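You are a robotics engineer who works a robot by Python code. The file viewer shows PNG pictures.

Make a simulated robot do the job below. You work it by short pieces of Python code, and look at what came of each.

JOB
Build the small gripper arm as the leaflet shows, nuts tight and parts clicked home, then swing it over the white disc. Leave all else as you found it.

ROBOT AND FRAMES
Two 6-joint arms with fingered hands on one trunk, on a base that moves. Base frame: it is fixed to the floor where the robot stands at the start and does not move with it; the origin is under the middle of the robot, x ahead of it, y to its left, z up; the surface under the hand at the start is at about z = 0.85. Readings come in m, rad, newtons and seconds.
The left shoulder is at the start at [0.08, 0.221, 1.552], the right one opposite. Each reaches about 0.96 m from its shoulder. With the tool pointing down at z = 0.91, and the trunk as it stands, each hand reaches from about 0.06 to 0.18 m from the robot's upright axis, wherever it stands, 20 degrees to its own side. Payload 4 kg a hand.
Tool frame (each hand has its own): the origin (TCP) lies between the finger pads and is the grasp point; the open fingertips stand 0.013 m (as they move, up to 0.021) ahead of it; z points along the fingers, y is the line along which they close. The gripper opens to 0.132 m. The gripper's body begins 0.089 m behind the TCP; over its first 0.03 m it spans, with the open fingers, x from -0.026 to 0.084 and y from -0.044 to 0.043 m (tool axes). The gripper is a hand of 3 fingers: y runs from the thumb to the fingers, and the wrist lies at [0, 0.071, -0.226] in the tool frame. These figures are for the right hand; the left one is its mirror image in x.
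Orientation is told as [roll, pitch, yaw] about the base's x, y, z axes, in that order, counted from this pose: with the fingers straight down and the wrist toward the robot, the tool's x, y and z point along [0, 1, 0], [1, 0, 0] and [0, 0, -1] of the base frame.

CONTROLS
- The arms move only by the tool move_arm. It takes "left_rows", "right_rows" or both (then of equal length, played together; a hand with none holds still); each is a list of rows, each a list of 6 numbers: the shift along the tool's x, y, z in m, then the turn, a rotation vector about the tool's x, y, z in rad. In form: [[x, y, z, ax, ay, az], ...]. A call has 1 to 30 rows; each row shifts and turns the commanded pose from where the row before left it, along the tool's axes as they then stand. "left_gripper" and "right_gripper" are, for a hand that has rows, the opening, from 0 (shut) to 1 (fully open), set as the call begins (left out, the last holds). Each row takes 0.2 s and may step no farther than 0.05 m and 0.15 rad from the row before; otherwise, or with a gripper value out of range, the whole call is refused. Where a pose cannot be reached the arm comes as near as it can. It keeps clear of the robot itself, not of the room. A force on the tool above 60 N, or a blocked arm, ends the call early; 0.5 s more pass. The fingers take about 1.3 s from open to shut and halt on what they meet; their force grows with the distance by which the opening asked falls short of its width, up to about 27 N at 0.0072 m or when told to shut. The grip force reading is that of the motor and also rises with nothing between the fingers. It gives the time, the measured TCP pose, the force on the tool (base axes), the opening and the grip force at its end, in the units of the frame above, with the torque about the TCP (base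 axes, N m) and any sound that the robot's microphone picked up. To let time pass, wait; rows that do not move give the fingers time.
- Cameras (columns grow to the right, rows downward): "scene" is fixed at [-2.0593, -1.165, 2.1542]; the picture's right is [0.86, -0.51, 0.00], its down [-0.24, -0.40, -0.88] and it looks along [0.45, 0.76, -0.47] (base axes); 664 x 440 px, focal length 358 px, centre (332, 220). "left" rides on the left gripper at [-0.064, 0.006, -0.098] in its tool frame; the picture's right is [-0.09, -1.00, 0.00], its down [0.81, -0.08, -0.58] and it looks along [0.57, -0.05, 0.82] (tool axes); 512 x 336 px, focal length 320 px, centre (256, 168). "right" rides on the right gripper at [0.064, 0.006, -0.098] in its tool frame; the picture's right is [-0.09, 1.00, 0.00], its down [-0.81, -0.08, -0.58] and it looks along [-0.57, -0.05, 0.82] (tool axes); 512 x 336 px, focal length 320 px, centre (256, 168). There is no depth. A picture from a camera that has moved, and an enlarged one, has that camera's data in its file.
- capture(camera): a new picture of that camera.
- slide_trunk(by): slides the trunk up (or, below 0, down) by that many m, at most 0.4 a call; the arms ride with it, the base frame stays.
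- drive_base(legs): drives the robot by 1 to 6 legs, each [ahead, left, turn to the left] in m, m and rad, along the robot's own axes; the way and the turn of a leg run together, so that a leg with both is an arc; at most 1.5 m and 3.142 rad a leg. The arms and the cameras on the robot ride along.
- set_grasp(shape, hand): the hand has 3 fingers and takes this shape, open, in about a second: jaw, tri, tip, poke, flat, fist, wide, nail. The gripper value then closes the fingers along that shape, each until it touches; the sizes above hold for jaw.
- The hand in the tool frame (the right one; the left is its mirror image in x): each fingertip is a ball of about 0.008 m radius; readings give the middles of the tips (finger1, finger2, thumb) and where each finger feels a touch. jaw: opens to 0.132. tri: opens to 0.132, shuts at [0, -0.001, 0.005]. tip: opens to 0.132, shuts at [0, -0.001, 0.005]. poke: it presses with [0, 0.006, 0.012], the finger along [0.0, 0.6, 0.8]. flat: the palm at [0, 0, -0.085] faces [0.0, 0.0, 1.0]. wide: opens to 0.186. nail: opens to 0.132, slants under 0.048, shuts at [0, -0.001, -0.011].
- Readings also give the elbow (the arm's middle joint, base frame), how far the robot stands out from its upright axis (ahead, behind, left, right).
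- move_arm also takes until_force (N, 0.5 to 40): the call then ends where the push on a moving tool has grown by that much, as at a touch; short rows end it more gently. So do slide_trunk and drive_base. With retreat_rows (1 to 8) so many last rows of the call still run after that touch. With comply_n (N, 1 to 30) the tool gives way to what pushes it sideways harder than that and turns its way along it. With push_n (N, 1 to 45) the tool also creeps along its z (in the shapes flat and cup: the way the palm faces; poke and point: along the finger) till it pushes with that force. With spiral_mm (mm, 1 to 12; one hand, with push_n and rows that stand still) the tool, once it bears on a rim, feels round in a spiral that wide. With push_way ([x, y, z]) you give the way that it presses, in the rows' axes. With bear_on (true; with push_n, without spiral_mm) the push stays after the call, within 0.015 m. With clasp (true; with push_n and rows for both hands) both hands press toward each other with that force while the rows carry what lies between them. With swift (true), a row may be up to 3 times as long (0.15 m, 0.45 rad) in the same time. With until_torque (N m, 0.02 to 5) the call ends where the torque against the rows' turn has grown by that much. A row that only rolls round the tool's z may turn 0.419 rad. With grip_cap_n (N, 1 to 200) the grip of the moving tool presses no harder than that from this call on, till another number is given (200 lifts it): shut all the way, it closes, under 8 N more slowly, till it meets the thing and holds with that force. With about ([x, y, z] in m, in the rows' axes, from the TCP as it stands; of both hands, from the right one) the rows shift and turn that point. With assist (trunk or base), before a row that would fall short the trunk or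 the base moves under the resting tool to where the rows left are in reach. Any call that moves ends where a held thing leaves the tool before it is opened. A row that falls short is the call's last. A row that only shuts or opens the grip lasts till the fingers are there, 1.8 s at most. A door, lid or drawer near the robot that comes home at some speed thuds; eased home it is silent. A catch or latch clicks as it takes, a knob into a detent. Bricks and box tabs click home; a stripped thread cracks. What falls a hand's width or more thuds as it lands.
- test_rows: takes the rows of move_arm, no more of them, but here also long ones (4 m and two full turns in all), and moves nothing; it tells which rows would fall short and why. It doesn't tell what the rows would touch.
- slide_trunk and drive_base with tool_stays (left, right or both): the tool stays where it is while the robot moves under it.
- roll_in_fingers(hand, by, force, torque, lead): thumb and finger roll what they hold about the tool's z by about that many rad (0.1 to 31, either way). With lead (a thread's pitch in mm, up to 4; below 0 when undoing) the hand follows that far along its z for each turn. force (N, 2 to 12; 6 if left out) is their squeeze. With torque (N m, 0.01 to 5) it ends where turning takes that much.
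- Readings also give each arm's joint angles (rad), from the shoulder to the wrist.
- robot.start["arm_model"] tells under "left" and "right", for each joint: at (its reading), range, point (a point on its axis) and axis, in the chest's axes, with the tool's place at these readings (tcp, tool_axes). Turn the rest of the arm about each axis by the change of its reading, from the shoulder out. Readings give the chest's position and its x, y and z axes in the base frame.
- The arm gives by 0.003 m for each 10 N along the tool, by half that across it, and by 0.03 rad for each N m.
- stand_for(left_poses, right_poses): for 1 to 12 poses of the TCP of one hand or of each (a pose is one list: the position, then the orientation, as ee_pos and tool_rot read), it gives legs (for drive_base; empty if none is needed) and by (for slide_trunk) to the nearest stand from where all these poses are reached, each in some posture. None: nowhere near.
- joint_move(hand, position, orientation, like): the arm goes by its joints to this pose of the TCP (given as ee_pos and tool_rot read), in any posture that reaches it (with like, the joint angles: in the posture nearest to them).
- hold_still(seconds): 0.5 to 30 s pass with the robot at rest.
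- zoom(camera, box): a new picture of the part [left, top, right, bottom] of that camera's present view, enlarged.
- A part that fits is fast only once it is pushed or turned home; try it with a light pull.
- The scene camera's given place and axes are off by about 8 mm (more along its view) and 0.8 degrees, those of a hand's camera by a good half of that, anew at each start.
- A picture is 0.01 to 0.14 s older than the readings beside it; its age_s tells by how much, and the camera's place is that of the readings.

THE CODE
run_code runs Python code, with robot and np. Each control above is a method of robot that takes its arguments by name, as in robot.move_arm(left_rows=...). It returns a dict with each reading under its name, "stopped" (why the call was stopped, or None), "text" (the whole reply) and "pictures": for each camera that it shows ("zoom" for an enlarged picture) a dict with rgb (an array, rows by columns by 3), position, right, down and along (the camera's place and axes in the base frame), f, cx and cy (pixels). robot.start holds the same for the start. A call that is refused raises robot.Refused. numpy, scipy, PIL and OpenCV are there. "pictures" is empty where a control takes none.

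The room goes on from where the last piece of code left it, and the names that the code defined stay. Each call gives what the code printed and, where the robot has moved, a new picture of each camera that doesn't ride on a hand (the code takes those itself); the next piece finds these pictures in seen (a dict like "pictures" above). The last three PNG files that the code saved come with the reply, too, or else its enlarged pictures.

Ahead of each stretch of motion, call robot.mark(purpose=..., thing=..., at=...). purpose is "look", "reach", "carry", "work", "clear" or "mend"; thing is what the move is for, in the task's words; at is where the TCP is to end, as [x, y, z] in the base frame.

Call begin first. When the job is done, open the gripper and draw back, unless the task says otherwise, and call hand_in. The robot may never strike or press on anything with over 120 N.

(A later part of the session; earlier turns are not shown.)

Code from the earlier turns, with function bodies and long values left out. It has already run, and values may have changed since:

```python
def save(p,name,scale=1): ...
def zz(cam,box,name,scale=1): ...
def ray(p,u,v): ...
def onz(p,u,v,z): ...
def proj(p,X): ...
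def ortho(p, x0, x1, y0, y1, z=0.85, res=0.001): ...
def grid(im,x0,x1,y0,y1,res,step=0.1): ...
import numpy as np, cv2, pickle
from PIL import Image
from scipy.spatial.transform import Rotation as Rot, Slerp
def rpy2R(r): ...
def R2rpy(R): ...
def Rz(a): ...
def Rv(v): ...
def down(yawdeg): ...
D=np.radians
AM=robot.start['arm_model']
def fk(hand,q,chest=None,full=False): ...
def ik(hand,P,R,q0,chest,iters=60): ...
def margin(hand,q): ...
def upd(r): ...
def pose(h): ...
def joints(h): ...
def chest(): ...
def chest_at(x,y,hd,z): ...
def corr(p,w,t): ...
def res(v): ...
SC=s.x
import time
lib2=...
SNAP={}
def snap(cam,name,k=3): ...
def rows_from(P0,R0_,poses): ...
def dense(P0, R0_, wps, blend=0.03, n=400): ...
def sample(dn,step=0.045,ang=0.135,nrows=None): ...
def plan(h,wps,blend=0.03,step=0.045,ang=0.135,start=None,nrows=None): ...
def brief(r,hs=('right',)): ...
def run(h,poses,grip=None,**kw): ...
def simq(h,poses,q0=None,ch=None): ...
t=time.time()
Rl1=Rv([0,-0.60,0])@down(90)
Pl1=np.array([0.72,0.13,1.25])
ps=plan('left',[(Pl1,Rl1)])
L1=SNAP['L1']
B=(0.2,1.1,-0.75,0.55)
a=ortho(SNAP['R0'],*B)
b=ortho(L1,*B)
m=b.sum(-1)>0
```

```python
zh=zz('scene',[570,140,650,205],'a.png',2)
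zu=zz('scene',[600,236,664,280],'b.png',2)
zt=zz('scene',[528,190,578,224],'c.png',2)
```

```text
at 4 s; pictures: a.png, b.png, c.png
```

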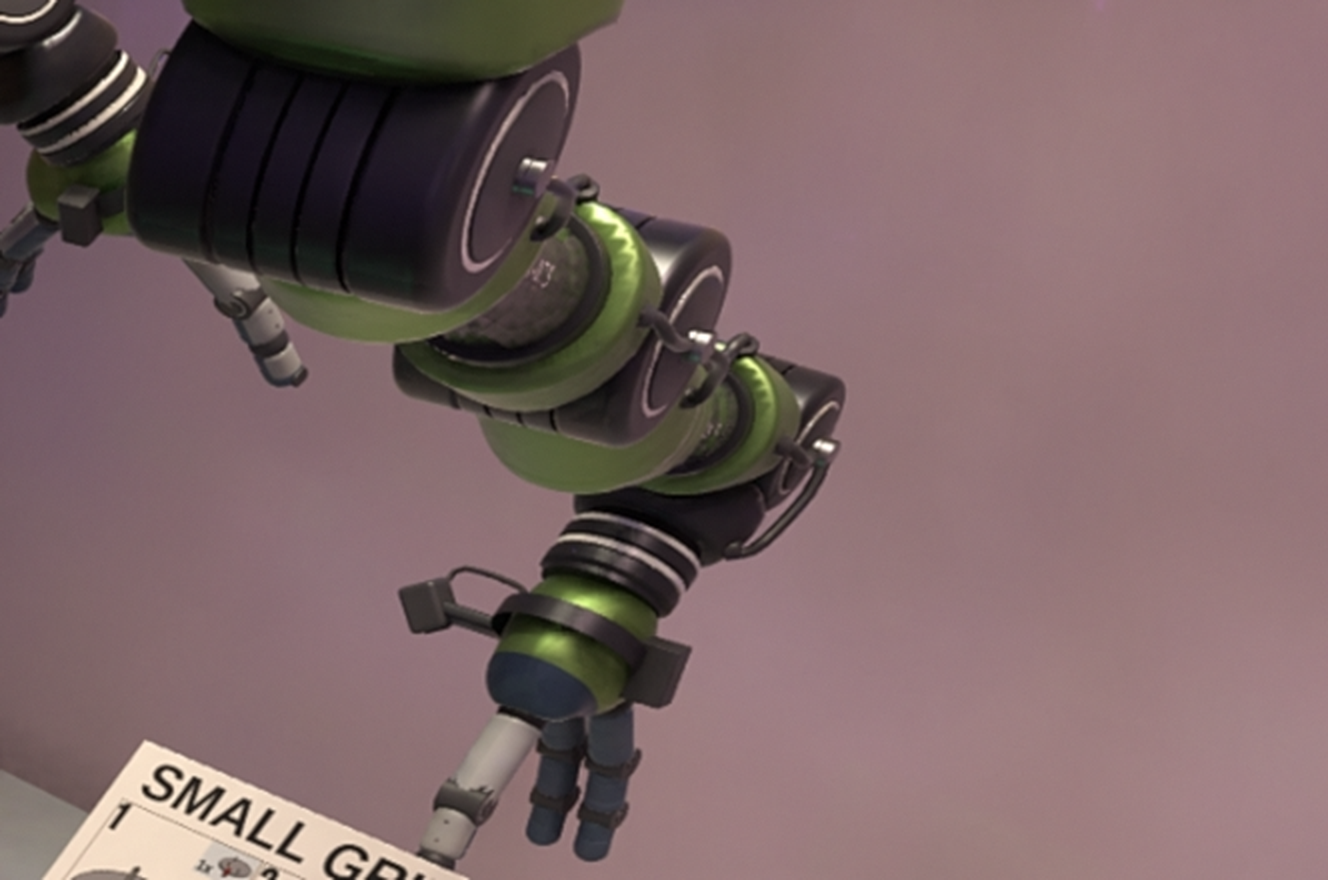

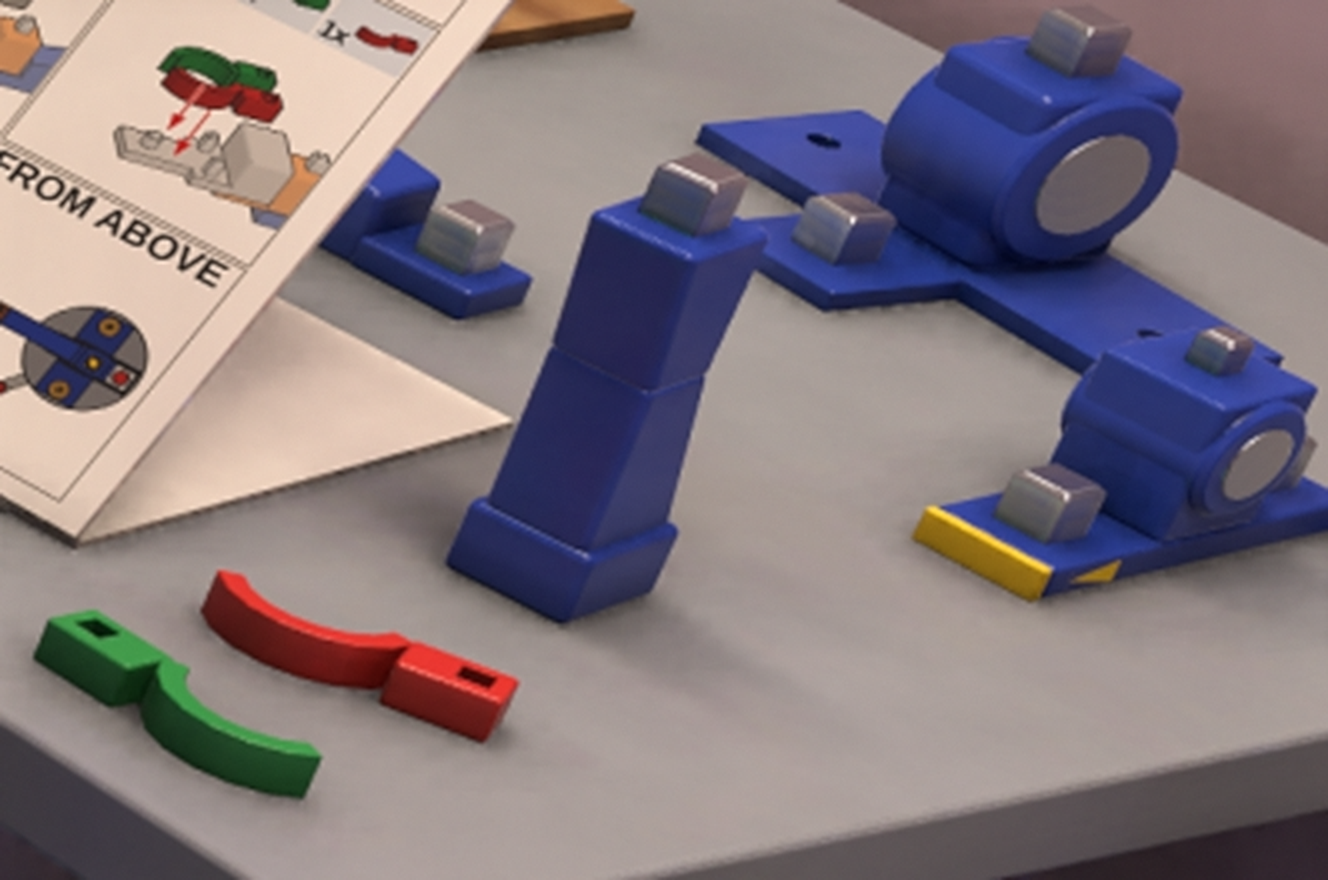

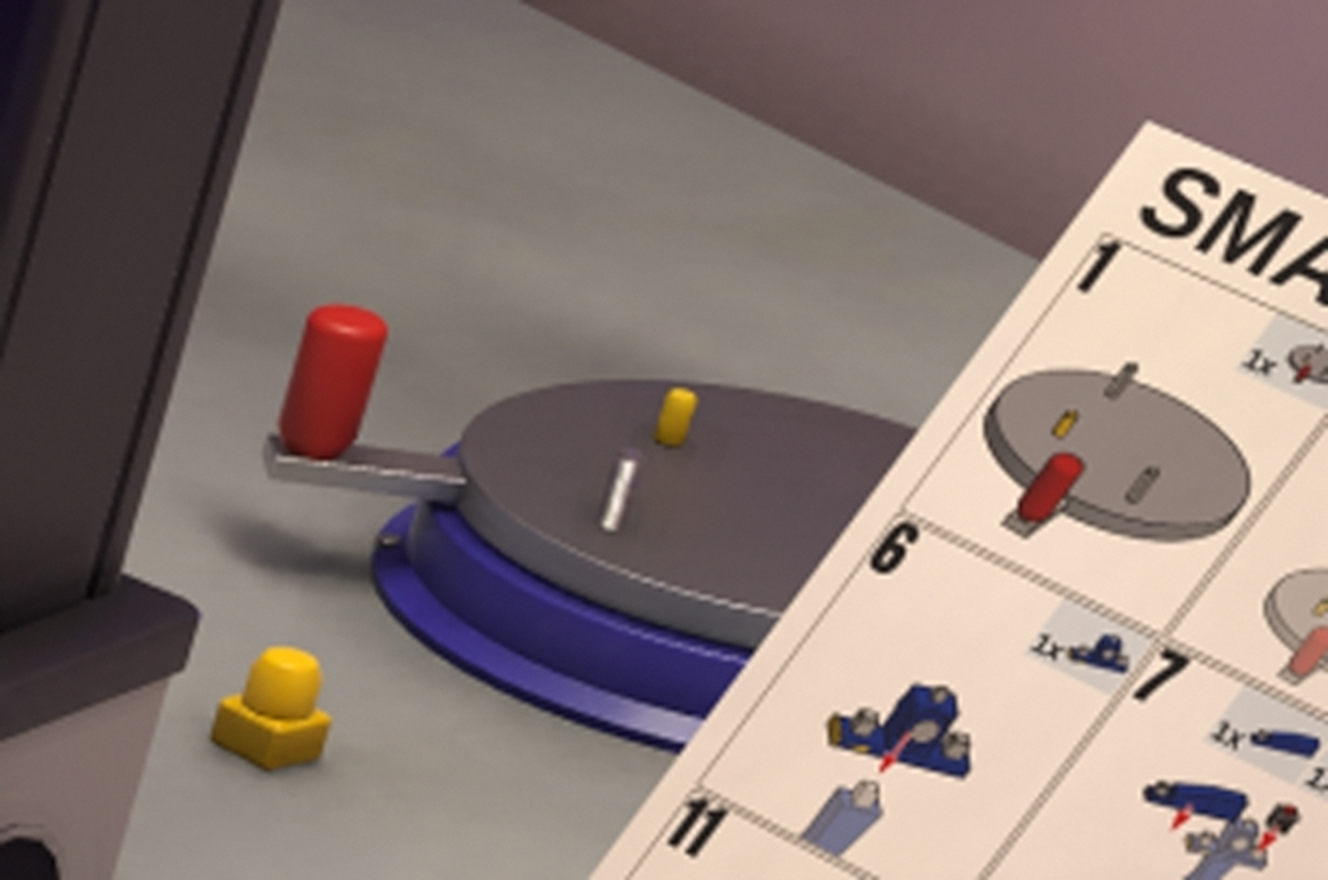

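```python
lib3=r'''
from scipy.spatial import cKDTree
UU=np.array([np.cos(D(-15.6)),np.sin(D(-15.6)),0]); VV=np.array([-UU[1],UU[0],0])
def quad(a,b,c,d,s=0.01):
    a,b,c,d=map(np.array,(a,b,c,d)); n=int(max(np.linalg.norm(b-a),np.linalg.norm(c-d))/s)+2; m=int(max(np.linalg.norm(d-a),np.linalg.norm(c-b))/s)+2
    u,v=np.meshgrid(np.linspace(0,1,n),np.linspace(0,1,m)); u=u.reshape(-1,1); v=v.reshape(-1,1)
    return a*(1-u)*(1-v)+b*u*(1-v)+c*u*v+d*(1-u)*v
def boxpts(c,size,yaw,z0,z1,s=0.008):
    e=np.array([np.cos(D(yaw)),np.sin(D(yaw)),0])*size[0]/2; f=np.array([-np.sin(D(yaw)),np.cos(D(yaw)),0])*size[1]/2
    lo=[np.array([c[0],c[1],z0])+a*e+b*f for a,b in[(1,1),(1,-1),(-1,-1),(-1,1)]]; hi=[p+[0,0,z1-z0] for p in lo]
    return np.vstack([quad(*hi,s=s)]+[quad(lo[i],lo[(i+1)%4],hi[(i+1)%4],hi[i],s) for i in range(4)])
OBS={}
def setobs():
    global TREES
    TREES={k:cKDTree(v) for k,v in OBS.items()}
def seg(a,b,r0,r1=None,s=0.015):
    r1=r0 if r1 is None else r1; n=int(np.linalg.norm(b-a)/s)+2; t=np.linspace(0,1,n)[:,None]
    return np.c_[a*(1-t)+b*t,r0*(1-t)+r1*t]
def handsph(h,w=0.06):
    A=np.array; hw=w/2+0.008
    S=[seg(A([0,0.071,-0.226]),A([0,0.03,-0.176]),0.05,0.045),seg(A([0,0.03,-0.176]),A([0,-0.012,-0.125]),0.04,0.036),
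       seg(A([0,0.02,-0.12]),A([0,0.025,-0.112]),0.028),seg(A([0.064,0.006,-0.1]),A([0.03,0.0,-0.135]),0.021,0.015),seg(A([-0.04,0.01,-0.13]),A([-0.04,0.02,-0.12]),0.018)]
    ky=max(hw+0.004,0.5*hw+0.028)
    for x,sg in[(0.012,1),(-0.012,1),(0,-1)]:
        S+=[seg(A([x,sg*0.03,-0.1]),A([x,sg*ky,-0.05]),0.012,0.012,0.008),seg(A([x,sg*ky,-0.05]),A([x,sg*hw,0.005]),0.012,0.008,0.008)]
    S=np.vstack(S)
    if h=='left': S[:,0]*=-1
    return S
def spheres(h,q,ch,w=0.06):
    P,R,pts,axs=fk(h,q,ch,True); P=P+ch[1][:,0]*0.004-[0,0,0.004]
    H=handsph(h,w); H[:,:3]=H[:,:3]@R.T+P
    dz=np.array([0,0,-0.004])
    arm=np.vstack([seg(pts[1],pts[2],0.065,s=0.03),seg(pts[2],pts[3],0.06,s=0.03),seg(pts[3]-axs[3]*0.04,pts[3]+axs[3]*0.04,0.055,s=0.03),seg(pts[3],pts[4],0.056,s=0.02),seg(pts[4]+dz,pts[5]+dz,0.052,0.043),seg(pts[5]+dz-axs[5]*0.025,pts[5]+dz+axs[5]*0.025,0.043)])
    return arm,H
def clear(S,skip=()):
    best=((0.975-S[:,:3]@UU-S[:,3]).min(),'wall')
    for k,t in TREES.items():
        if k in skip: continue
        d=(t.query(S[:,:3])[0]-S[:,3]).min()
        if d<best[0]: best=(d,k)
    return best
def seed(h,P,R,ch):
    sh=ch[0]+ch[1]@np.array(AM[h]['point'][1]); W=P+R@np.array([0,0.071,-0.226]); d=ch[1].T@(W-sh)
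    az=np.arctan2(d[1],d[0]); y=ch[1].T@R[:,1]; rel=(np.arctan2(y[1],y[0])-az+np.pi)%(2*np.pi)-np.pi
    return np.array([az if h=='left' else -az,0.5,0,0.9,0.5*np.sin(rel),-1.3,rel*0.95 if h=='left' else -rel*0.95])
def solve(h,P,R,ch):
    Pm=np.array(P)+np.array([0,0,0.004])-ch[1][:,0]*0.004
    return ik(h,Pm,R,seed(h,Pm,R,ch),ch,40)
'''
open('lib3.py','w').write(lib3); exec(lib3)
LA,LB,LAt,LBt=np.array([0.300,-0.415,0.85]),np.array([0.373,-0.005,0.85]),np.array([0.449,-0.445,1.115]),np.array([0.517,-0.032,1.117])
OBS['leaflet']=np.vstack([quad(LA,LB,LBt,LAt),quad(LA,LB,[0.549,-0.043,0.853],[0.476,-0.453,0.853])]+[quad(a,b,c,c) for a,b,c in [([0.36,-0.09,0.85],[0.525,-0.123,0.85],[0.45,-0.11,1.03]),([0.31,-0.335,0.85],[0.48,-0.37,0.85],[0.41,-0.35,1.03])]])
setobs()
for h in ['left','right']:
    a,H=spheres(h,joints(h),chest(),0.132); print(h,clear(a),clear(H))
def ev(h,P,yaw,ch,w=0.06,R=None,skip=()):
    q,e=solve(h,np.array(P),down(yaw) if R is None else R,ch)
    if e>1e-3: return None
    a,H=spheres(h,q,ch,w); return margin(h,q),min(clear(a,skip),clear(H,skip)),q
tasks={'shoulder':('right',(0.69,-0.49,0.92),[66,-114]),'shPlace':('right',(0.691,0.11,0.96),[153,-27]),'washer':('right',(0.75,-0.25,0.87),[74,-106,130,-150]),
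'stud1':('right',(0.75,0.093,0.905),[-106]),'stud2':('right',(0.631,0.127,0.905),[74,-106]),'washerL':('left',(0.75,-0.25,0.87),[74,-106,130,-160]),'stud1L':('left',(0.75,0.093,0.905),[74]),'stud2L':('left',(0.631,0.127,0.905),[-106]),
'fore':('right',(0.555,-0.32,0.87),[-12,168]),'upper':('right',(0.40,-0.5,0.94),[-15,75,165,-105]),'top':('right',(0.69,0.1,1.13),[74,164,-106]),'topL':('left',(0.69,0.1,1.13),[74,164,-106])}
for (x,y,hd,cz) in [(0.15,-0.04,0,1.58),(0.2,-0.055,-10,1.58),(0.27,-0.075,-15,1.58),(0.22,0.05,-15,1.58)]:
    ch=chest_at(x,y,D(hd),cz); print('---',x,y,hd,cz)
    for k,(h,P,ys) in tasks.items():
        s=''
        for yw in ys:
            r=ev(h,P,yw,ch); s+='  %4d:'%yw+('   --        ' if r is None else ' m%.2f c%.3f'%(r[0],r[1][0]))
        print('%9s'%k,s)
```

```text
left (np.float64(0.25757060693919803), 'leaflet') (np.float64(0.24610856082907162), 'leaflet')
right (np.float64(0.16493166311405885), 'leaflet') (np.float64(0.08551516091633503), 'leaflet')
--- 0.15 -0.04 0 1.58
 shoulder     66: m0.52 c0.029  -114: m0.48 c0.028
  shPlace    153: m0.76 c0.061   -27:   --        
   washer     74:   --          -106: m0.72 c0.021   130: m0.88 c-0.004  -150: m0.73 c-0.013
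    stud1   -106:   --        
    stud2     74:   --          -106: m0.70 c-0.005
  washerL     74:   --          -106:   --           130:   --          -160:   --        
   stud1L     74: m0.53 c0.166
   stud2L   -106: m0.50 c0.068
     fore    -12:   --           168:   --        
    upper    -15:   --            75: m0.68 c-0.003   165: m0.66 c0.010  -105:   --        
      top     74:   --           164: m0.45 c0.110  -106: m0.50 c0.096
     topL     74:   --           164:   --          -106: m0.04 c0.135
--- 0.2 -0.055 -10 1.58
 shoulder     66: m0.47 c0.021  -114: m0.46 c0.017
  shPlace    153: m0.70 c0.066   -27:   --        
   washer     74: m0.18 c0.094  -106: m0.80 c0.014   130: m0.91 c-0.005  -150: m0.65 c-0.015
    stud1   -106:   --        
    stud2     74:   --          -106: m0.65 c-0.004
  washerL     74:   --          -106:   --           130: m0.16 c0.027  -160:   --        
   stud1L     74: m0.36 c0.139
   stud2L   -106: m0.50 c0.069
     fore    -12:   --           168: m0.08 c-0.038
    upper    -15:   --            75: m0.63 c-0.003   165: m0.61 c0.010  -105:   --        
      top     74:   --           164: m0.44 c0.112  -106: m0.46 c0.098
     topL     74:   --           164: m0.02 c0.169  -106:   --        
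--- 0.27 -0.075 -15 1.58
 shoulder     66: m0.41 c0.006  -114: m0.40 c0.001
  shPlace    153: m0.67 c0.053   -27: m0.33 c0.119
   washer     74: m0.39 c0.039  -106: m0.80 c-0.004   130: m0.89 c-0.016  -150: m0.55 c-0.025
    stud1   -106: m0.54 c0.060
    stud2     74:   --          -106: m0.50 c-0.008
  washerL     74: m0.91 c0.035  -106:   --           130:   --          -160: m0.85 c0.015
   stud1L     74: m0.26 c0.109
   stud2L   -106: m0.55 c0.069
     fore    -12:   --           168: m0.25 c-0.038
    upper    -15:   --            75: m0.55 c-0.003   165: m0.55 c0.010  -105:   --        
      top     74:   --           164: m0.37 c0.102  -106: m0.37 c0.085
     topL     74:   --           164: m0.09 c0.161  -106:   --        
--- 0.22 0.05 -15 1.58
 shoulder     66: m0.65 c0.044  -114: m0.50 c0.060
  shPlace    153: m0.72 c0.050   -27: m0.23 c0.069
   washer     74: m0.46 c0.056  -106: m0.68 c0.025   130: m0.95 c-0.011  -150: m0.92 c-0.013
    stud1   -106: m0.73 c0.030
    stud2     74: m0.24 c0.086  -106: m0.78 c-0.006
  washerL     74:   --          -106:   --           130:   --          -160:   --        
   stud1L     74: m0.47 c0.188
   stud2L   -106: m0.29 c0.066
     fore    -12:   --           168: m0.25 c-0.038
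    upper    -15:   --            75: m0.78 c-0.003   165: m0.77 c0.010  -105:   --        
      top     74:   --           164: m0.43 c0.097  -106: m0.48 c0.085
     topL     74:   --           164:   --          -106:   --
at 4 s; pictures: none, as the robot has not moved
```

```python
def chest_for_sh(h,sx,sy,hd,cz):
    o=Rz(hd)@np.array([0.078,0.221 if h=='left' else -0.221,0]); return chest_at(sx-o[0],sy-o[1],hd,cz)
def score(r): return -9 if r is None else min(r[0]/0.25,r[1][0]/0.05,2)
g1={'shoulder':((0.69,-0.49,0.92),[66]),'shPlace':((0.691,0.11,0.96),[153]),'washer1':((0.755,-0.235,0.87),[74,-106]),'washer2':((0.745,-0.263,0.862),[30,-60,120,-150,-20]),'nut2':((0.765,-0.32,0.872),[30,74,-60,-106]),
'stud1':((0.75,0.093,0.905),[-106]),'stud2':((0.631,0.127,0.905),[74]),'upper':((0.40,-0.5,0.94),[-15,75,165,-105]),'elbow':((0.565,-0.555,0.89),[80,-100]),'fore':((0.555,-0.32,0.87),[-12]),'motor':((0.66,-0.06,0.89),[-12,78,-102,168])}
print(list(g1))
for cz in [1.585]:
  for sx in [0.1,0.15,0.2,0.25,0.3]:
    for sy in [-0.3,-0.25,-0.2,-0.15,-0.1]:
        ch=chest_for_sh('right',sx,sy,D(-10),cz); s=''
        for k,(P,ys) in g1.items():
            b=max((score(ev('right',P,yw,ch)),yw) for yw in ys); s+=' %5.1f/%-4d'%b
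        print(cz,sx,'%5.2f'%sy,s)
```

```text
['shoulder', 'shPlace', 'washer1', 'washer2', 'nut2', 'stud1', 'stud2', 'upper', 'elbow', 'fore', 'motor']
1.585 0.1 -0.30   -9.0/66    -9.0/153   -9.0/74    -9.0/120   -9.0/74    -9.0/-106  -9.0/74     0.3/-105  -0.1/80     0.1/-12   -0.0/168 
1.585 0.1 -0.25   -9.0/66    -9.0/153   -9.0/74    -9.0/120   -9.0/74    -9.0/-106  -9.0/74     0.3/-105   0.1/80     0.2/-12   -0.3/168 
1.585 0.1 -0.20   -9.0/66    -9.0/153   -9.0/74    -9.0/120   -9.0/74    -9.0/-106  -9.0/74     0.3/-105  -9.0/80    -9.0/-12    0.4/-102
1.585 0.1 -0.15   -9.0/66     1.3/153   -9.0/74    -9.0/120   -9.0/74    -9.0/-106  -9.0/74     0.3/-105  -9.0/80    -9.0/-12    0.3/-102
1.585 0.1 -0.10   -9.0/66     2.0/153   -9.0/74    -9.0/120   -9.0/74    -9.0/-106  -9.0/74     0.3/-105  -9.0/80    -9.0/-12    0.3/-102
1.585 0.15 -0.30   -9.0/66    -9.0/153   -9.0/74    -9.0/120   -9.0/74    -9.0/-106  -9.0/74     0.3/-105   1.0/-100  -0.4/-12    0.1/-102
1.585 0.15 -0.25   -9.0/66    -9.0/153   -9.0/74    -9.0/120   -9.0/74    -9.0/-106  -9.0/74     0.2/165    1.3/-100  -0.4/-12   -0.1/-102
1.585 0.15 -0.20   -9.0/66     1.8/153   -9.0/74    -9.0/120   -9.0/74    -9.0/-106  -9.0/74     0.2/165   -0.1/80    -0.3/-12   -0.1/-102
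1.585 0.15 -0.15   -9.0/66     1.7/153   -9.0/74    -9.0/120   -9.0/74    -9.0/-106  -9.0/74     0.2/165    0.3/80    -0.1/-12    0.5/78  
1.585 0.15 -0.10   -9.0/66     1.8/153   -9.0/74    -9.0/120   -9.0/74    -9.0/-106  -9.0/74     0.2/-105  -9.0/80     0.2/-12    0.3/78  
1.585 0.2 -0.30    0.8/66    -9.0/153    1.1/-106   0.7/120   -9.0/74    -9.0/-106  -9.0/74     0.2/165    0.6/-100  -9.0/-12   -0.2/-102
1.585 0.2 -0.25    1.1/66     1.5/153   -9.0/74     0.4/120   -9.0/74    -9.0/-106  -9.0/74     0.2/165    0.6/-100  -0.6/-12    0.5/78  
1.585 0.2 -0.20    1.5/66     1.3/153   -9.0/74     0.4/120   -9.0/74    -9.0/-106  -9.0/74     0.2/165    1.1/-100  -0.5/-12    0.9/-12 
1.585 0.2 -0.15   -9.0/66     1.3/153   -9.0/74     0.4/120   -9.0/74     1.1/-106  -9.0/74     0.2/165   -0.1/80    -0.4/-12    0.7/-12 
1.585 0.2 -0.10   -9.0/66     1.5/153   -9.0/74     0.6/-150  -9.0/74     0.8/-106   0.9/74     0.2/165    0.3/80    -0.3/-12    0.5/-12 
1.585 0.25 -0.30    0.4/66     1.4/153    0.3/-106  -0.0/120    1.2/74    -9.0/-106  -9.0/74     0.2/165    0.2/-100  -9.0/-12    0.8/-12 
1.585 0.25 -0.25    0.5/66     1.1/153    1.4/74    -0.1/120    1.4/74     1.1/-106  -9.0/74     0.2/165    0.2/-100  -9.0/-12    0.4/-12 
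1.585 0.25 -0.20    0.7/66     1.0/153    1.2/74    -0.2/120    1.3/-106   0.7/-106   1.2/74     0.2/165    0.5/-100  -9.0/-12    0.2/-12 
1.585 0.25 -0.15    1.1/66     1.0/153    1.1/74    -0.2/120   -9.0/74     0.4/-106   0.6/74     0.2/165   -0.2/80    -0.6/-12    0.1/-12 
1.585 0.25 -0.10    1.7/66     1.2/153    1.2/74    -0.1/-150  -9.0/74     0.2/-106   0.4/74     0.2/165    0.0/80    -0.5/-12    0.0/-12 
1.585 0.3 -0.30    0.2/66     1.0/153    0.9/74     1.0/-20    1.0/30     1.0/-106  -9.0/74     0.2/165   -0.1/-100  -9.0/-12    0.3/-12 
1.585 0.3 -0.25    0.3/66     0.7/153    0.6/74     1.0/30     1.0/30     0.5/-106  -9.0/74     0.2/165   -0.1/-100  -9.0/-12    0.1/-12 
1.585 0.3 -0.20    0.4/66     0.6/153    0.5/74     1.1/30     1.0/30     0.2/-106   0.4/74     0.2/165    0.1/-100  -9.0/-12   -0.1/-12 
1.585 0.3 -0.15    0.7/66     0.7/153    0.4/74     1.3/-60    1.0/-106   0.1/-106   0.2/74     0.2/165    0.7/-100  -9.0/-12   -0.4/78  
1.585 0.3 -0.10    1.0/66     0.9/153    0.4/74     1.7/30     1.3/-106  -0.1/-106   0.1/74     0.2/165   -0.1/80    -0.6/-12   -0.5/78
at 4 s; pictures: none, as the robot has not moved
```

```python
lib4=r'''
def check(h,poses,w=0.06,q0=None,ch=None,skip=(),held=None,verbose=False):
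    ch=ch or chest(); out=simq(h,poses,q0,ch); mm=(9,0); cc=(9,'',0); ee=0; qp=joints(h) if q0 is None else q0; dq=0
    for i,((q,e),(P,R)) in enumerate(zip(out,poses)):
        a,H=spheres(h,q,ch,w); c=min(clear(a),clear(H,skip))
        if held is not None:
            Hh=held.copy(); Hh[:,:3]=Hh[:,:3]@R.T+P; c=min(c,clear(Hh,skip))
        m=margin(h,q); ee=max(ee,e); dq=max(dq,np.abs(q-qp).max()); qp=q
        if m<mm[0]: mm=(m,i)
        if c[0]<cc[0]: cc=(c[0],c[1],i)
        if verbose: print(i,P,np.round(q,2),'m%.2f c%.3f %s e%.4f'%(m,c[0],c[1],e))
    print('%s: %d rows, ikerr %.4f, margin %.2f @%d, clear %.3f %s @%d, dq %.2f'%(h,len(poses),ee,mm[0],mm[1],cc[0],cc[1],cc[2],dq))
    return out[-1][0]
def both(pl,pr):
    n=max(len(pl),len(pr)); return pl+[pl[-1]]*(n-len(pl)),pr+[pr[-1]]*(n-len(pr))
def run2(pl,pr,gl=None,gr=None,**kw):
    pl,pr=both(pl,pr); a=dict(left_rows=rows_from(*pose('left'),pl),right_rows=rows_from(*pose('right'),pr))
    if gl is not None: a['left_gripper']=gl
    if gr is not None: a['right_gripper']=gr
    return brief(robot.move_arm(**a,**kw),('left','right'))
def armgap(ql,qr,ch=None,wl=0.132,wr=0.06):
    ch=ch or chest(); A=np.vstack(spheres('left',ql,ch,wl)); B_=np.vstack(spheres('right',qr,ch,wr))
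    return (np.linalg.norm(A[:,None,:3]-B_[None,:,:3],axis=2)-A[:,None,3]-B_[None,:,3]).min()
'''
open('lib4.py','w').write(lib4); exec(lib4)
OBS['shoulder']=np.vstack([boxpts((0.69,-0.49),(0.06,0.06),66,0.85,0.95),boxpts((0.69,-0.49),(0.16,0.06),66,0.85,0.858)])
OBS['upper']=boxpts((0.405,-0.50),(0.045,0.045),-15,0.85,0.99)
OBS['elbow']=boxpts((0.565,-0.555),(0.12,0.04),-10,0.85,0.92)
OBS['fore']=boxpts((0.555,-0.33),(0.14,0.032),78,0.85,0.89)
OBS['motor']=boxpts((0.66,-0.06),(0.042,0.042),-12,0.85,0.92)
OBS['smotor']=boxpts((0.865,-0.25),(0.034,0.034),-30,0.85,0.90)
OBS['handle']=boxpts((0.612,0.208),(0.02,0.02),0,0.88,0.935)
setobs()
W1=(np.array([0.645,-0.44,1.07]),down(66)); WL=(np.array([0.78,0.34,1.08]),down(150))
pr=plan('right',[W1]); pl=plan('left',[WL])
qr=check('right',pr,0.132,verbose=True); ql=check('left',pl,0.132,verbose=True)
ch1=chest_at(0.168,0.016,0,1.58)
check('right',[W1],0.132,qr,ch1); check('left',[WL],0.132,ql,ch1)
pl,pr=both(pl,pr)
print(robot.test_rows(left_rows=rows_from(*pose('left'),pl),right_rows=rows_from(*pose('right'),pr))['text'])
```

```text
0 [ 0.6734 -0.1577  1.0498] [-0.1   0.99  0.    0.4   0.02 -2.01  0.03] m0.00 c0.106 leaflet e0.0331
1 [ 0.6699 -0.1917  1.0522] [-0.07  0.92  0.    0.56 -0.11 -2.01 -0.17] m0.00 c0.127 leaflet e0.0631
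2 [ 0.6665 -0.2257  1.0546] [-0.03  0.87  0.    0.67 -0.24 -2.01 -0.38] m0.00 c0.124 leaflet e0.0733
3 [ 0.6631 -0.2597  1.0571] [ 0.01  0.82  0.    0.76 -0.37 -2.01 -0.59] m0.00 c0.116 leaflet e0.0691
4 [ 0.6597 -0.2938  1.0595] [ 0.05  0.79  0.    0.83 -0.48 -2.01 -0.8 ] m0.00 c0.109 leaflet e0.0538
5 [ 0.6563 -0.3278  1.062 ] [ 0.09  0.75  0.    0.89 -0.57 -2.01 -0.99] m0.00 c0.103 leaflet e0.0305
6 [ 0.6529 -0.3618  1.0644] [ 0.14  0.73  0.    0.95 -0.64 -2.01 -1.17] m0.00 c0.099 leaflet e0.0017
7 [ 0.6494 -0.3958  1.0668] [ 0.19  0.7   0.    0.99 -0.68 -1.92 -1.34] m0.08 c0.096 leaflet e0.0000
8 [ 0.6465 -0.4247  1.0689] [ 0.23  0.69  0.    1.03 -0.7  -1.84 -1.48] m0.17 c0.095 leaflet e0.0000
9 [ 0.645 -0.44   1.07 ] [ 0.26  0.68  0.    1.04 -0.71 -1.79 -1.55] m0.21 c0.094 leaflet e0.0000
right: 10 rows, ikerr 0.0733, margin 0.00 @0, clear 0.094 leaflet @9, dq 0.21
0 [0.7224 0.1443 1.24  ] [-0.02  0.53  0.    1.72  0.66 -1.6   1.71] m0.40 c0.254 leaflet e0.0000
1 [0.7293 0.1678 1.2208] [ 0.01  0.54  0.    1.66  0.64 -1.56  1.78] m0.45 c0.265 leaflet e0.0000
2 [0.7363 0.1914 1.2015] [ 0.04  0.55  0.    1.59  0.62 -1.51  1.86] m0.50 c0.261 handle e0.0000
3 [0.7432 0.215  1.1822] [ 0.07  0.57  0.    1.51  0.6  -1.46  1.93] m0.54 c0.246 handle e0.0000
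4 [0.7501 0.2386 1.1629] [ 0.11  0.6   0.    1.41  0.58 -1.41  2.  ] m0.59 c0.234 handle e0.0000
5 [0.7571 0.2622 1.1436] [ 0.14  0.64  0.    1.3   0.56 -1.36  2.07] m0.65 c0.224 handle e0.0000
6 [0.764  0.2858 1.1243] [ 0.17  0.68  0.    1.18  0.54 -1.3   2.14] m0.70 c0.218 handle e0.0000
7 [0.771  0.3093 1.1051] [ 0.2   0.75  0.    1.02  0.53 -1.23  2.2 ] m0.77 c0.214 handle e0.0000
8 [0.7769 0.3294 1.0887] [ 0.23  0.82  0.    0.85  0.52 -1.16  2.24] m0.76 c0.214 handle e0.0000
9 [0.78 0.34 1.08] [ 0.24  0.87  0.    0.73  0.52 -1.11  2.26] m0.70 c0.214 handle e0.0000
left: 10 rows, ikerr 0.0000, margin 0.40 @0, clear 0.214 handle @8, dq 0.17
right: 1 rows, ikerr 0.0000, margin 0.16 @0, clear 0.052 leaflet @0, dq 0.63
left: 1 rows, ikerr 0.0000, margin 0.61 @0, clear 0.214 handle @0, dq 0.85
right hand would fall short: row 2, 3, 4, 5, 6, 7, 8, 9, 10 (row 2: joint 3 at its end (1 is at the shoulder); short by 0.033 m and 0.122 rad; another posture of the arm reaches the last pose; with assist the robot looks for a place from which the rows are in reach)
left fingertips at the last pose, as now bent (base frame): [[0.722, 0.387, 1.075], [0.71, 0.366, 1.075], [0.845, 0.302, 1.076]]
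right fingertips at the last pose, as now bent (base frame): [[0.66, -0.368, 1.069], [0.682, -0.378, 1.069], [0.61, -0.509, 1.07]]
at 4 s; pictures: scene
```

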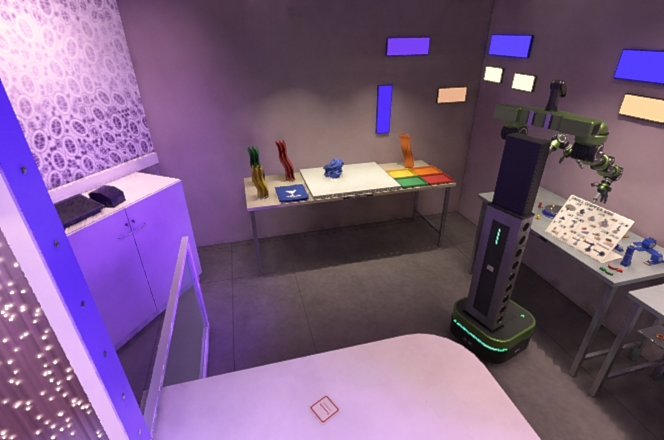

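```python
lib5=r'''
def fkw(h,q,ch):
    P,R=fk(h,q,ch); return P+ch[1][:,0]*0.004-np.array([0,0,0.004]),R
def ikw(h,P,R,q0,ch): return ik(h,np.array(P)+np.array([0,0,0.004])-ch[1][:,0]*0.004,R,q0,ch)
def jdense(h,wps,modes,start=None,q0=None,ch=None,blend=0.04,n=120):
    # modes: 'j' joint-space leg, 'c' straight leg; corners rounded in tool space
    ch=ch or chest(); P,R=start if start is not None else pose(h); q=joints(h) if q0 is None else q0
    q,_=ikw(h,P,R,q,ch); P0,R0_=P,R; pts=[]
    for (Pn,Rn),m in zip(wps,modes):
        Pn=np.array(Pn,float)
        if m=='j':
            qn,e=solve(h,Pn,Rn,ch)
            if e>1e-3: qn,e=ikw(h,Pn,Rn,q,ch)
            if e>1e-3: print('  waypoint out of reach',Pn,e)
            for t in np.linspace(0,1,21)[1:-1]: pts.append(fkw(h,q*(1-t)+qn*t,ch))
            pts.append((Pn,Rn))
        else:
            sl=Slerp([0,1],Rot.from_matrix([R,Rn])); qn=q
            for t in np.linspace(0,1,6)[1:]:
                pp=(P*(1-t)+Pn*t,sl(t).as_matrix()); qn,e=ikw(h,*pp,qn,ch)
            pts.append((Pn,Rn))
        P,R,q=Pn,Rn,qn
    return dense(P0,R0_,pts,blend,n)
def jplan(h,wps,modes=None,start=None,q0=None,ch=None,blend=0.04,step=0.045,ang=0.135,nrows=None):
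    return sample(jdense(h,wps,modes or 'j'*len(wps),start,q0,ch,blend),step,ang,nrows)
def test(h,ps):
    rows=rows_from(*pose(h),ps)
    if len(rows)>30: print('more than 30 rows:',len(rows))
    print('  test:',robot.test_rows(**{h+'_rows':rows[:30]})['text'].split('\n')[0])
'''
open('lib5.py','w').write(lib5); exec(lib5)
pr=jplan('right',[W1]); qr=check('right',pr,0.132,verbose=True); test('right',pr)
```

```text
0 [ 0.6844 -0.1512  1.0462] [-0.1   1.05  0.    0.26  0.04 -1.98  0.04] m0.03 c0.098 leaflet e0.0000
1 [ 0.6978 -0.1758  1.0436] [-0.07  1.01  0.    0.36 -0.03 -1.97 -0.12] m0.03 c0.116 leaflet e0.0000
2 [ 0.7082 -0.2021  1.0423] [-0.03  0.97  0.    0.44 -0.11 -1.95 -0.28] m0.05 c0.134 leaflet e0.0000
3 [ 0.7144 -0.2302  1.0422] [ 0.01  0.93  0.    0.52 -0.19 -1.93 -0.45] m0.08 c0.138 leaflet e0.0000
4 [ 0.7161 -0.2602  1.0433] [ 0.05  0.89  0.    0.6  -0.27 -1.91 -0.62] m0.10 c0.130 leaflet e0.0000
5 [ 0.713  -0.292   1.0456] [ 0.08  0.86  0.    0.68 -0.35 -1.89 -0.79] m0.12 c0.122 leaflet e0.0000
6 [ 0.7049 -0.3253  1.049 ] [ 0.12  0.81  0.    0.76 -0.44 -1.87 -0.97] m0.14 c0.103 shoulder e0.0000
7 [ 0.6918 -0.3598  1.0536] [ 0.16  0.77  0.    0.85 -0.52 -1.85 -1.14] m0.16 c0.090 shoulder e0.0000
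8 [ 0.6738 -0.395   1.0598] [ 0.2   0.73  0.    0.94 -0.6  -1.82 -1.32] m0.18 c0.096 shoulder e0.0000
9 [ 0.6556 -0.4248  1.0662] [ 0.24  0.7   0.    1.01 -0.67 -1.8  -1.47] m0.20 c0.096 leaflet e0.0000
10 [ 0.645 -0.44   1.07 ] [ 0.26  0.68  0.    1.04 -0.71 -1.79 -1.55] m0.21 c0.094 leaflet e0.0000
right: 11 rows, ikerr 0.0000, margin 0.03 @0, clear 0.090 shoulder @7, dq 0.18
  test: every row is in reach
at 4 s; pictures: scene
```

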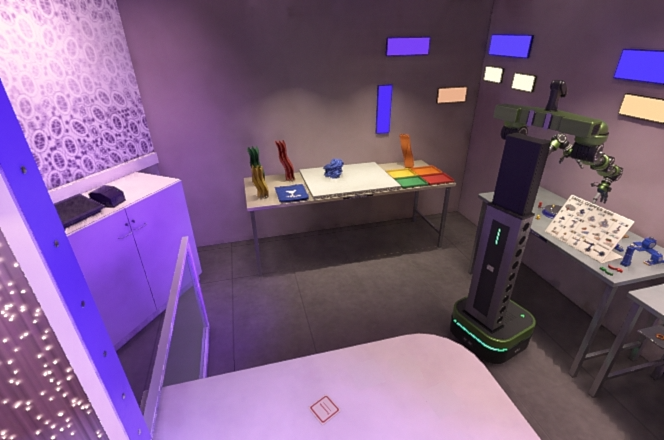

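```python
pl=jplan('left',[WL]); check('left',pl,0.132)
robot.mark(purpose='reach',thing='shoulder (blue base part)',at=[0.69,-0.49,0.92])
run2(pl,pr)
snap('right','R1'); snap('left','L2')
```

```text
left: 10 rows, ikerr 0.0000, margin 0.41 @0, clear 0.214 handle @9, dq 0.12
  > left joints allow a turn about the tool's z of: [0.349, -0.524]
  > right joints allow a turn about the tool's z of: [0.524, -1.396]
 t=7.5 left pos [0.7811, 0.3393, 1.0794] rpy [ -0.1  -0.1 149.7] F [-1.0, -0.1, 0.8] M [-0.02, 0.01, 0.01] w 0.132 gf 0.1
 t=7.5 right pos [0.6427, -0.4437, 1.0725] rpy [-0.1  0.1 66. ] F [-0.5, 0.0, -0.4] M [0.0, -0.02, 0.0] w 0.1319 gf 0.1
at 7 s; pictures: scene, R1.png, L2.png
```

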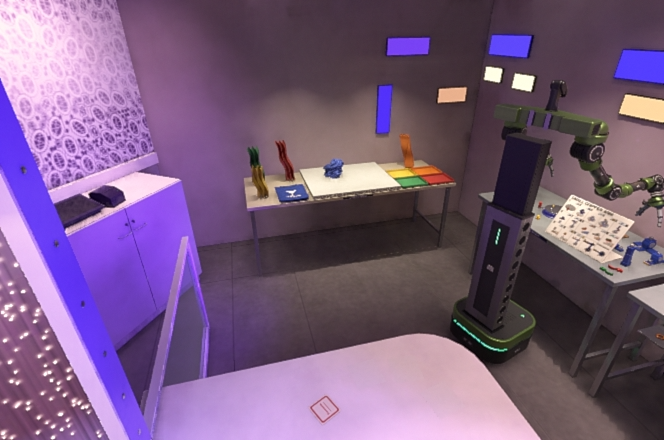

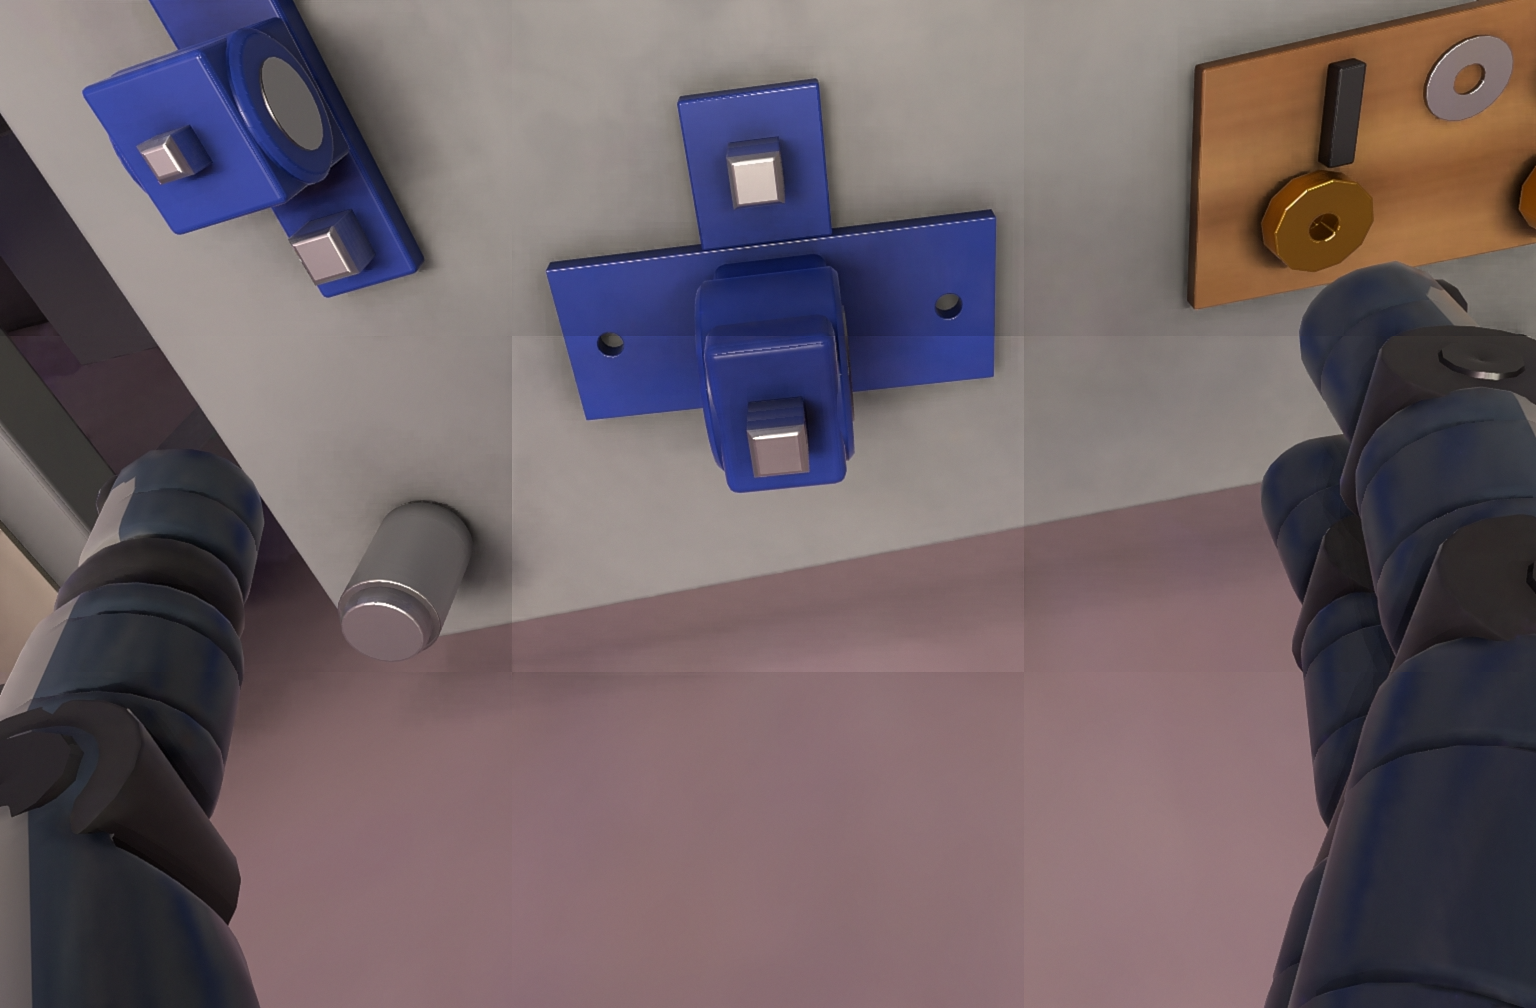

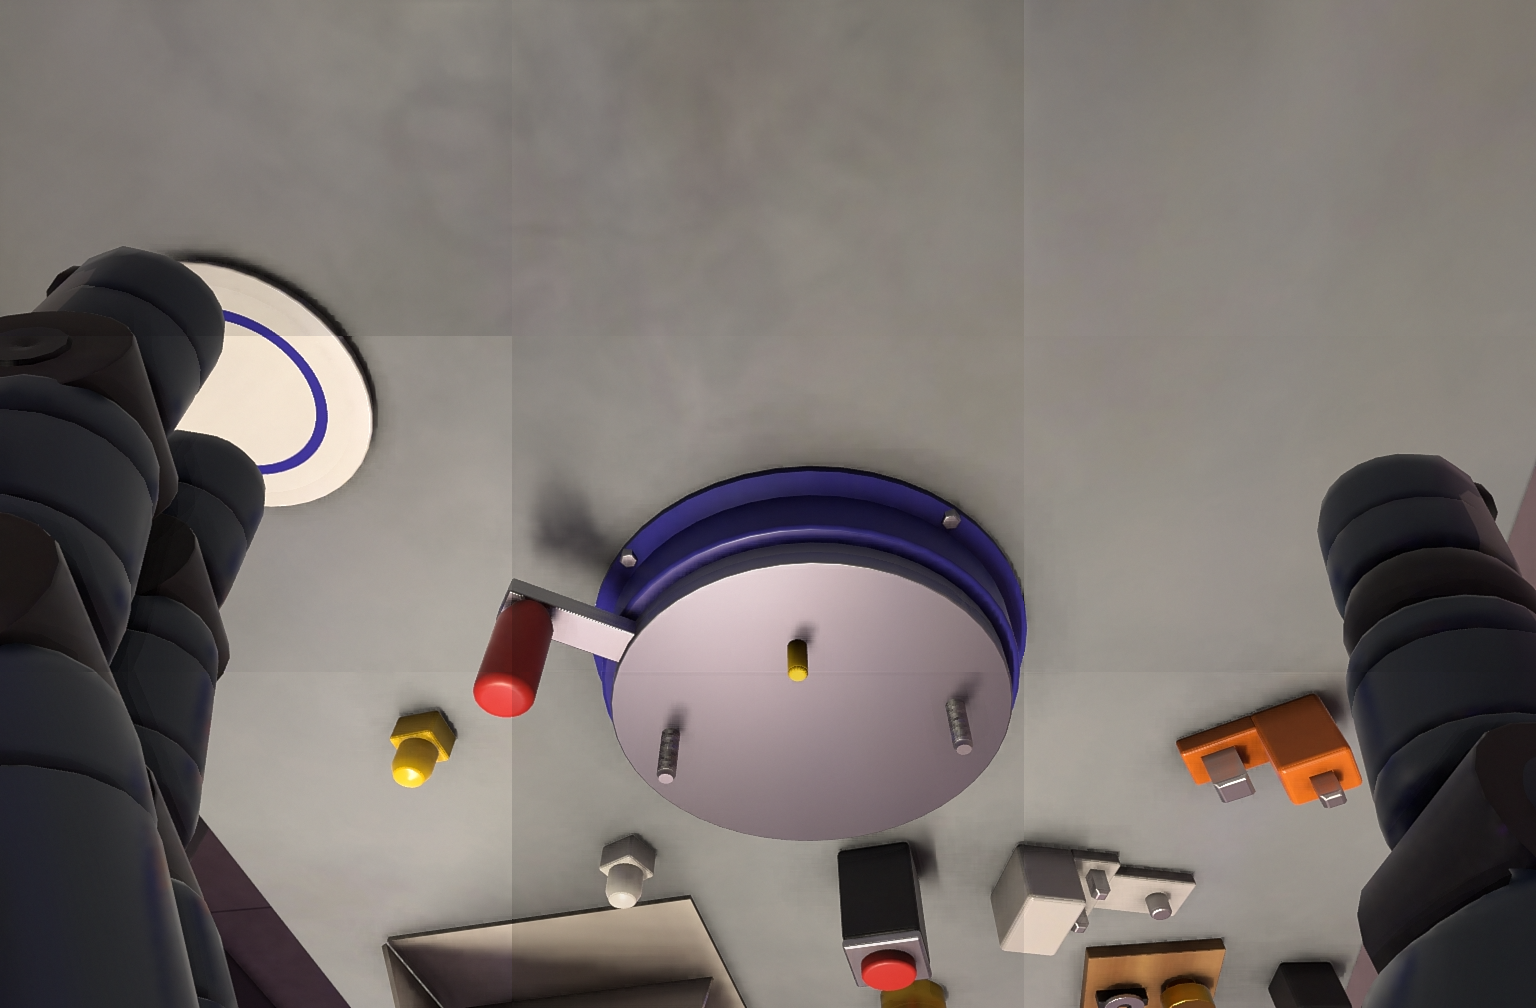

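```python
lib6=r'''
def tiles(items,name,half=20,sc=6,cols=6,gamma=0.75):
    # items: (snapname,label,u,v); cross = guess; ticks each 5 px
    T=[]
    for s,lab,u,v in items:
        im=SNAP[s]['rgb']; n=2*half*sc
        Mx=np.array([[sc,0,n/2-0.5-sc*(u-0.5)],[0,sc,n/2-0.5-sc*(v-0.5)]],float)
        t=cv2.warpAffine(im,Mx,(n,n),flags=cv2.INTER_CUBIC)
        t=(255*(t/max(t.max(),1))**gamma).astype(np.uint8); c=n//2
        for a,b in[((c-14,c),(c-5,c)),((c+5,c),(c+14,c)),((c,c-14),(c,c-5)),((c,c+5),(c,c+14))]: cv2.line(t,a,b,(0,255,0),1)
        cv2.putText(t,'%s %s'%(s,lab),(3,13),0,0.45,(255,255,0),1); cv2.rectangle(t,(0,0),(n-1,n-1),(255,255,255),1); T.append(t)
    while len(T)%cols: T.append(np.zeros_like(T[0]))
    Image.fromarray(np.vstack([np.hstack(T[i:i+cols]) for i in range(0,len(T),cols)])).save(name)
CAL={'left':np.zeros(6),'right':np.zeros(6)}
def cam(p,c=None):
    if isinstance(p,str): p=SNAP[p]
    h=p['cam']
    if h=='scene': return corr(p,SC[:3],SC[3:])
    c=CAL[h] if c is None else c; R=p['R']
    return corr(p,R@c[:3],R@c[3:6])
def tri(obs):
    A=np.zeros((3,3)); b=np.zeros(3)
    for s,(u,v) in obs.items():
        o,d=ray(cam(s),u,v); Mx=np.eye(3)-np.outer(d,d); A+=Mx; b+=Mx@o
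    X=np.linalg.solve(A,b)
    return X,np.round([np.linalg.norm(proj(cam(s),X)-np.array(uv)) for s,uv in obs.items()],1)
def zsnap(h,box,name,save_as=None,scale=2.5):
    z=robot.zoom(camera=h,box=[float(b) for b in box])['pictures']['zoom']; p=dict(z)
    H,W=z['rgb'].shape[:2]
    p['rgb']=np.array(Image.fromarray(z['rgb']).resize((int(W*scale),int(H*scale)),Image.LANCZOS)); p['f']=z['f']*scale; p['cx']=z['cx']*scale; p['cy']=z['cy']*scale; p['cam']=h
    if h!='scene': p['P'],p['R']=pose(h)
    SNAP[name]=p; Image.fromarray(p['rgb']).save(save_as or name+'.png'); return p
'''
open('lib6.py','w').write(lib6); exec(lib6)
PTS={
'plA':{'R0':(915.7,718.5),'R1':(995,217)},
'plB':{'R0':(1037,744),'R1':(993,376)},
'hole1':{'R0':(963.5,753.5),'R1':(948,306)},
'plC':{'R0':(809,904),'R1':(547,270)},
'tabA':{'R0':(776.5,772),'R1':(818,86)},
'tabB':{'R0':(750,827),'R1':(679,104)},
'peg1':{'R0':(804,843),'R1':(755.5,181)},
'trayNR':{'R0':(887,597),'R1':(1201,68)},
'trayFR':{'R0':(1076,628),'R1':(1195,308)},
'wash2':{'R0':(998,448.5),'R1':(1469,78)},
'nut2':{'R0':(1046,583),'R1':(1324,228)},
'elbA':{'R0':(772,951),'R1':(417,271)},
'elbpeg':{'R0':(737,997),'R1':(321,258)},
'stud1':{'L1':(813,429.5),'L2':(963,747)},
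'stud2':{'L1':(723,670),'L2':(666,777)},
'pin':{'L1':(684.5,517),'L2':(798,674)},
'handle':{'L1':(540,709),'L2':(504,696)},
'bolt1':{'L1':(688,379),'L2':(951,521)},
'bolt2':{'L1':(597,618),'L2':(628,560)},
'wpeg':{'L1':(1070,266),'L2':(1236,792)},
'wpeg2':{'L1':(1083,183),'L2':(1334,800)},
'ppeg':{'R0':(1215,69),'L1':(1247,389),'L2':(1161,911)},
'leafc':{'L1':(1018,821),'L2':(690,897)},
'trayNL':{'R0':(1015,239),'L1':(1314,488),'L2':(1087,953)},
'trayFL':{'R0':(1251,290),'L1':(1367,354),'L2':(1225,946)},
'palmc':{'R0':(1285,42),'L1':(1279,385),'L2':(1195,882)},
}
it=[(s,k,*uv) for k,o in PTS.items() for s,uv in o.items()]
tiles(it[:26],'a.png'); tiles(it[26:],'b.png')
```

```text
at 7 s; pictures: a.png, b.png
```

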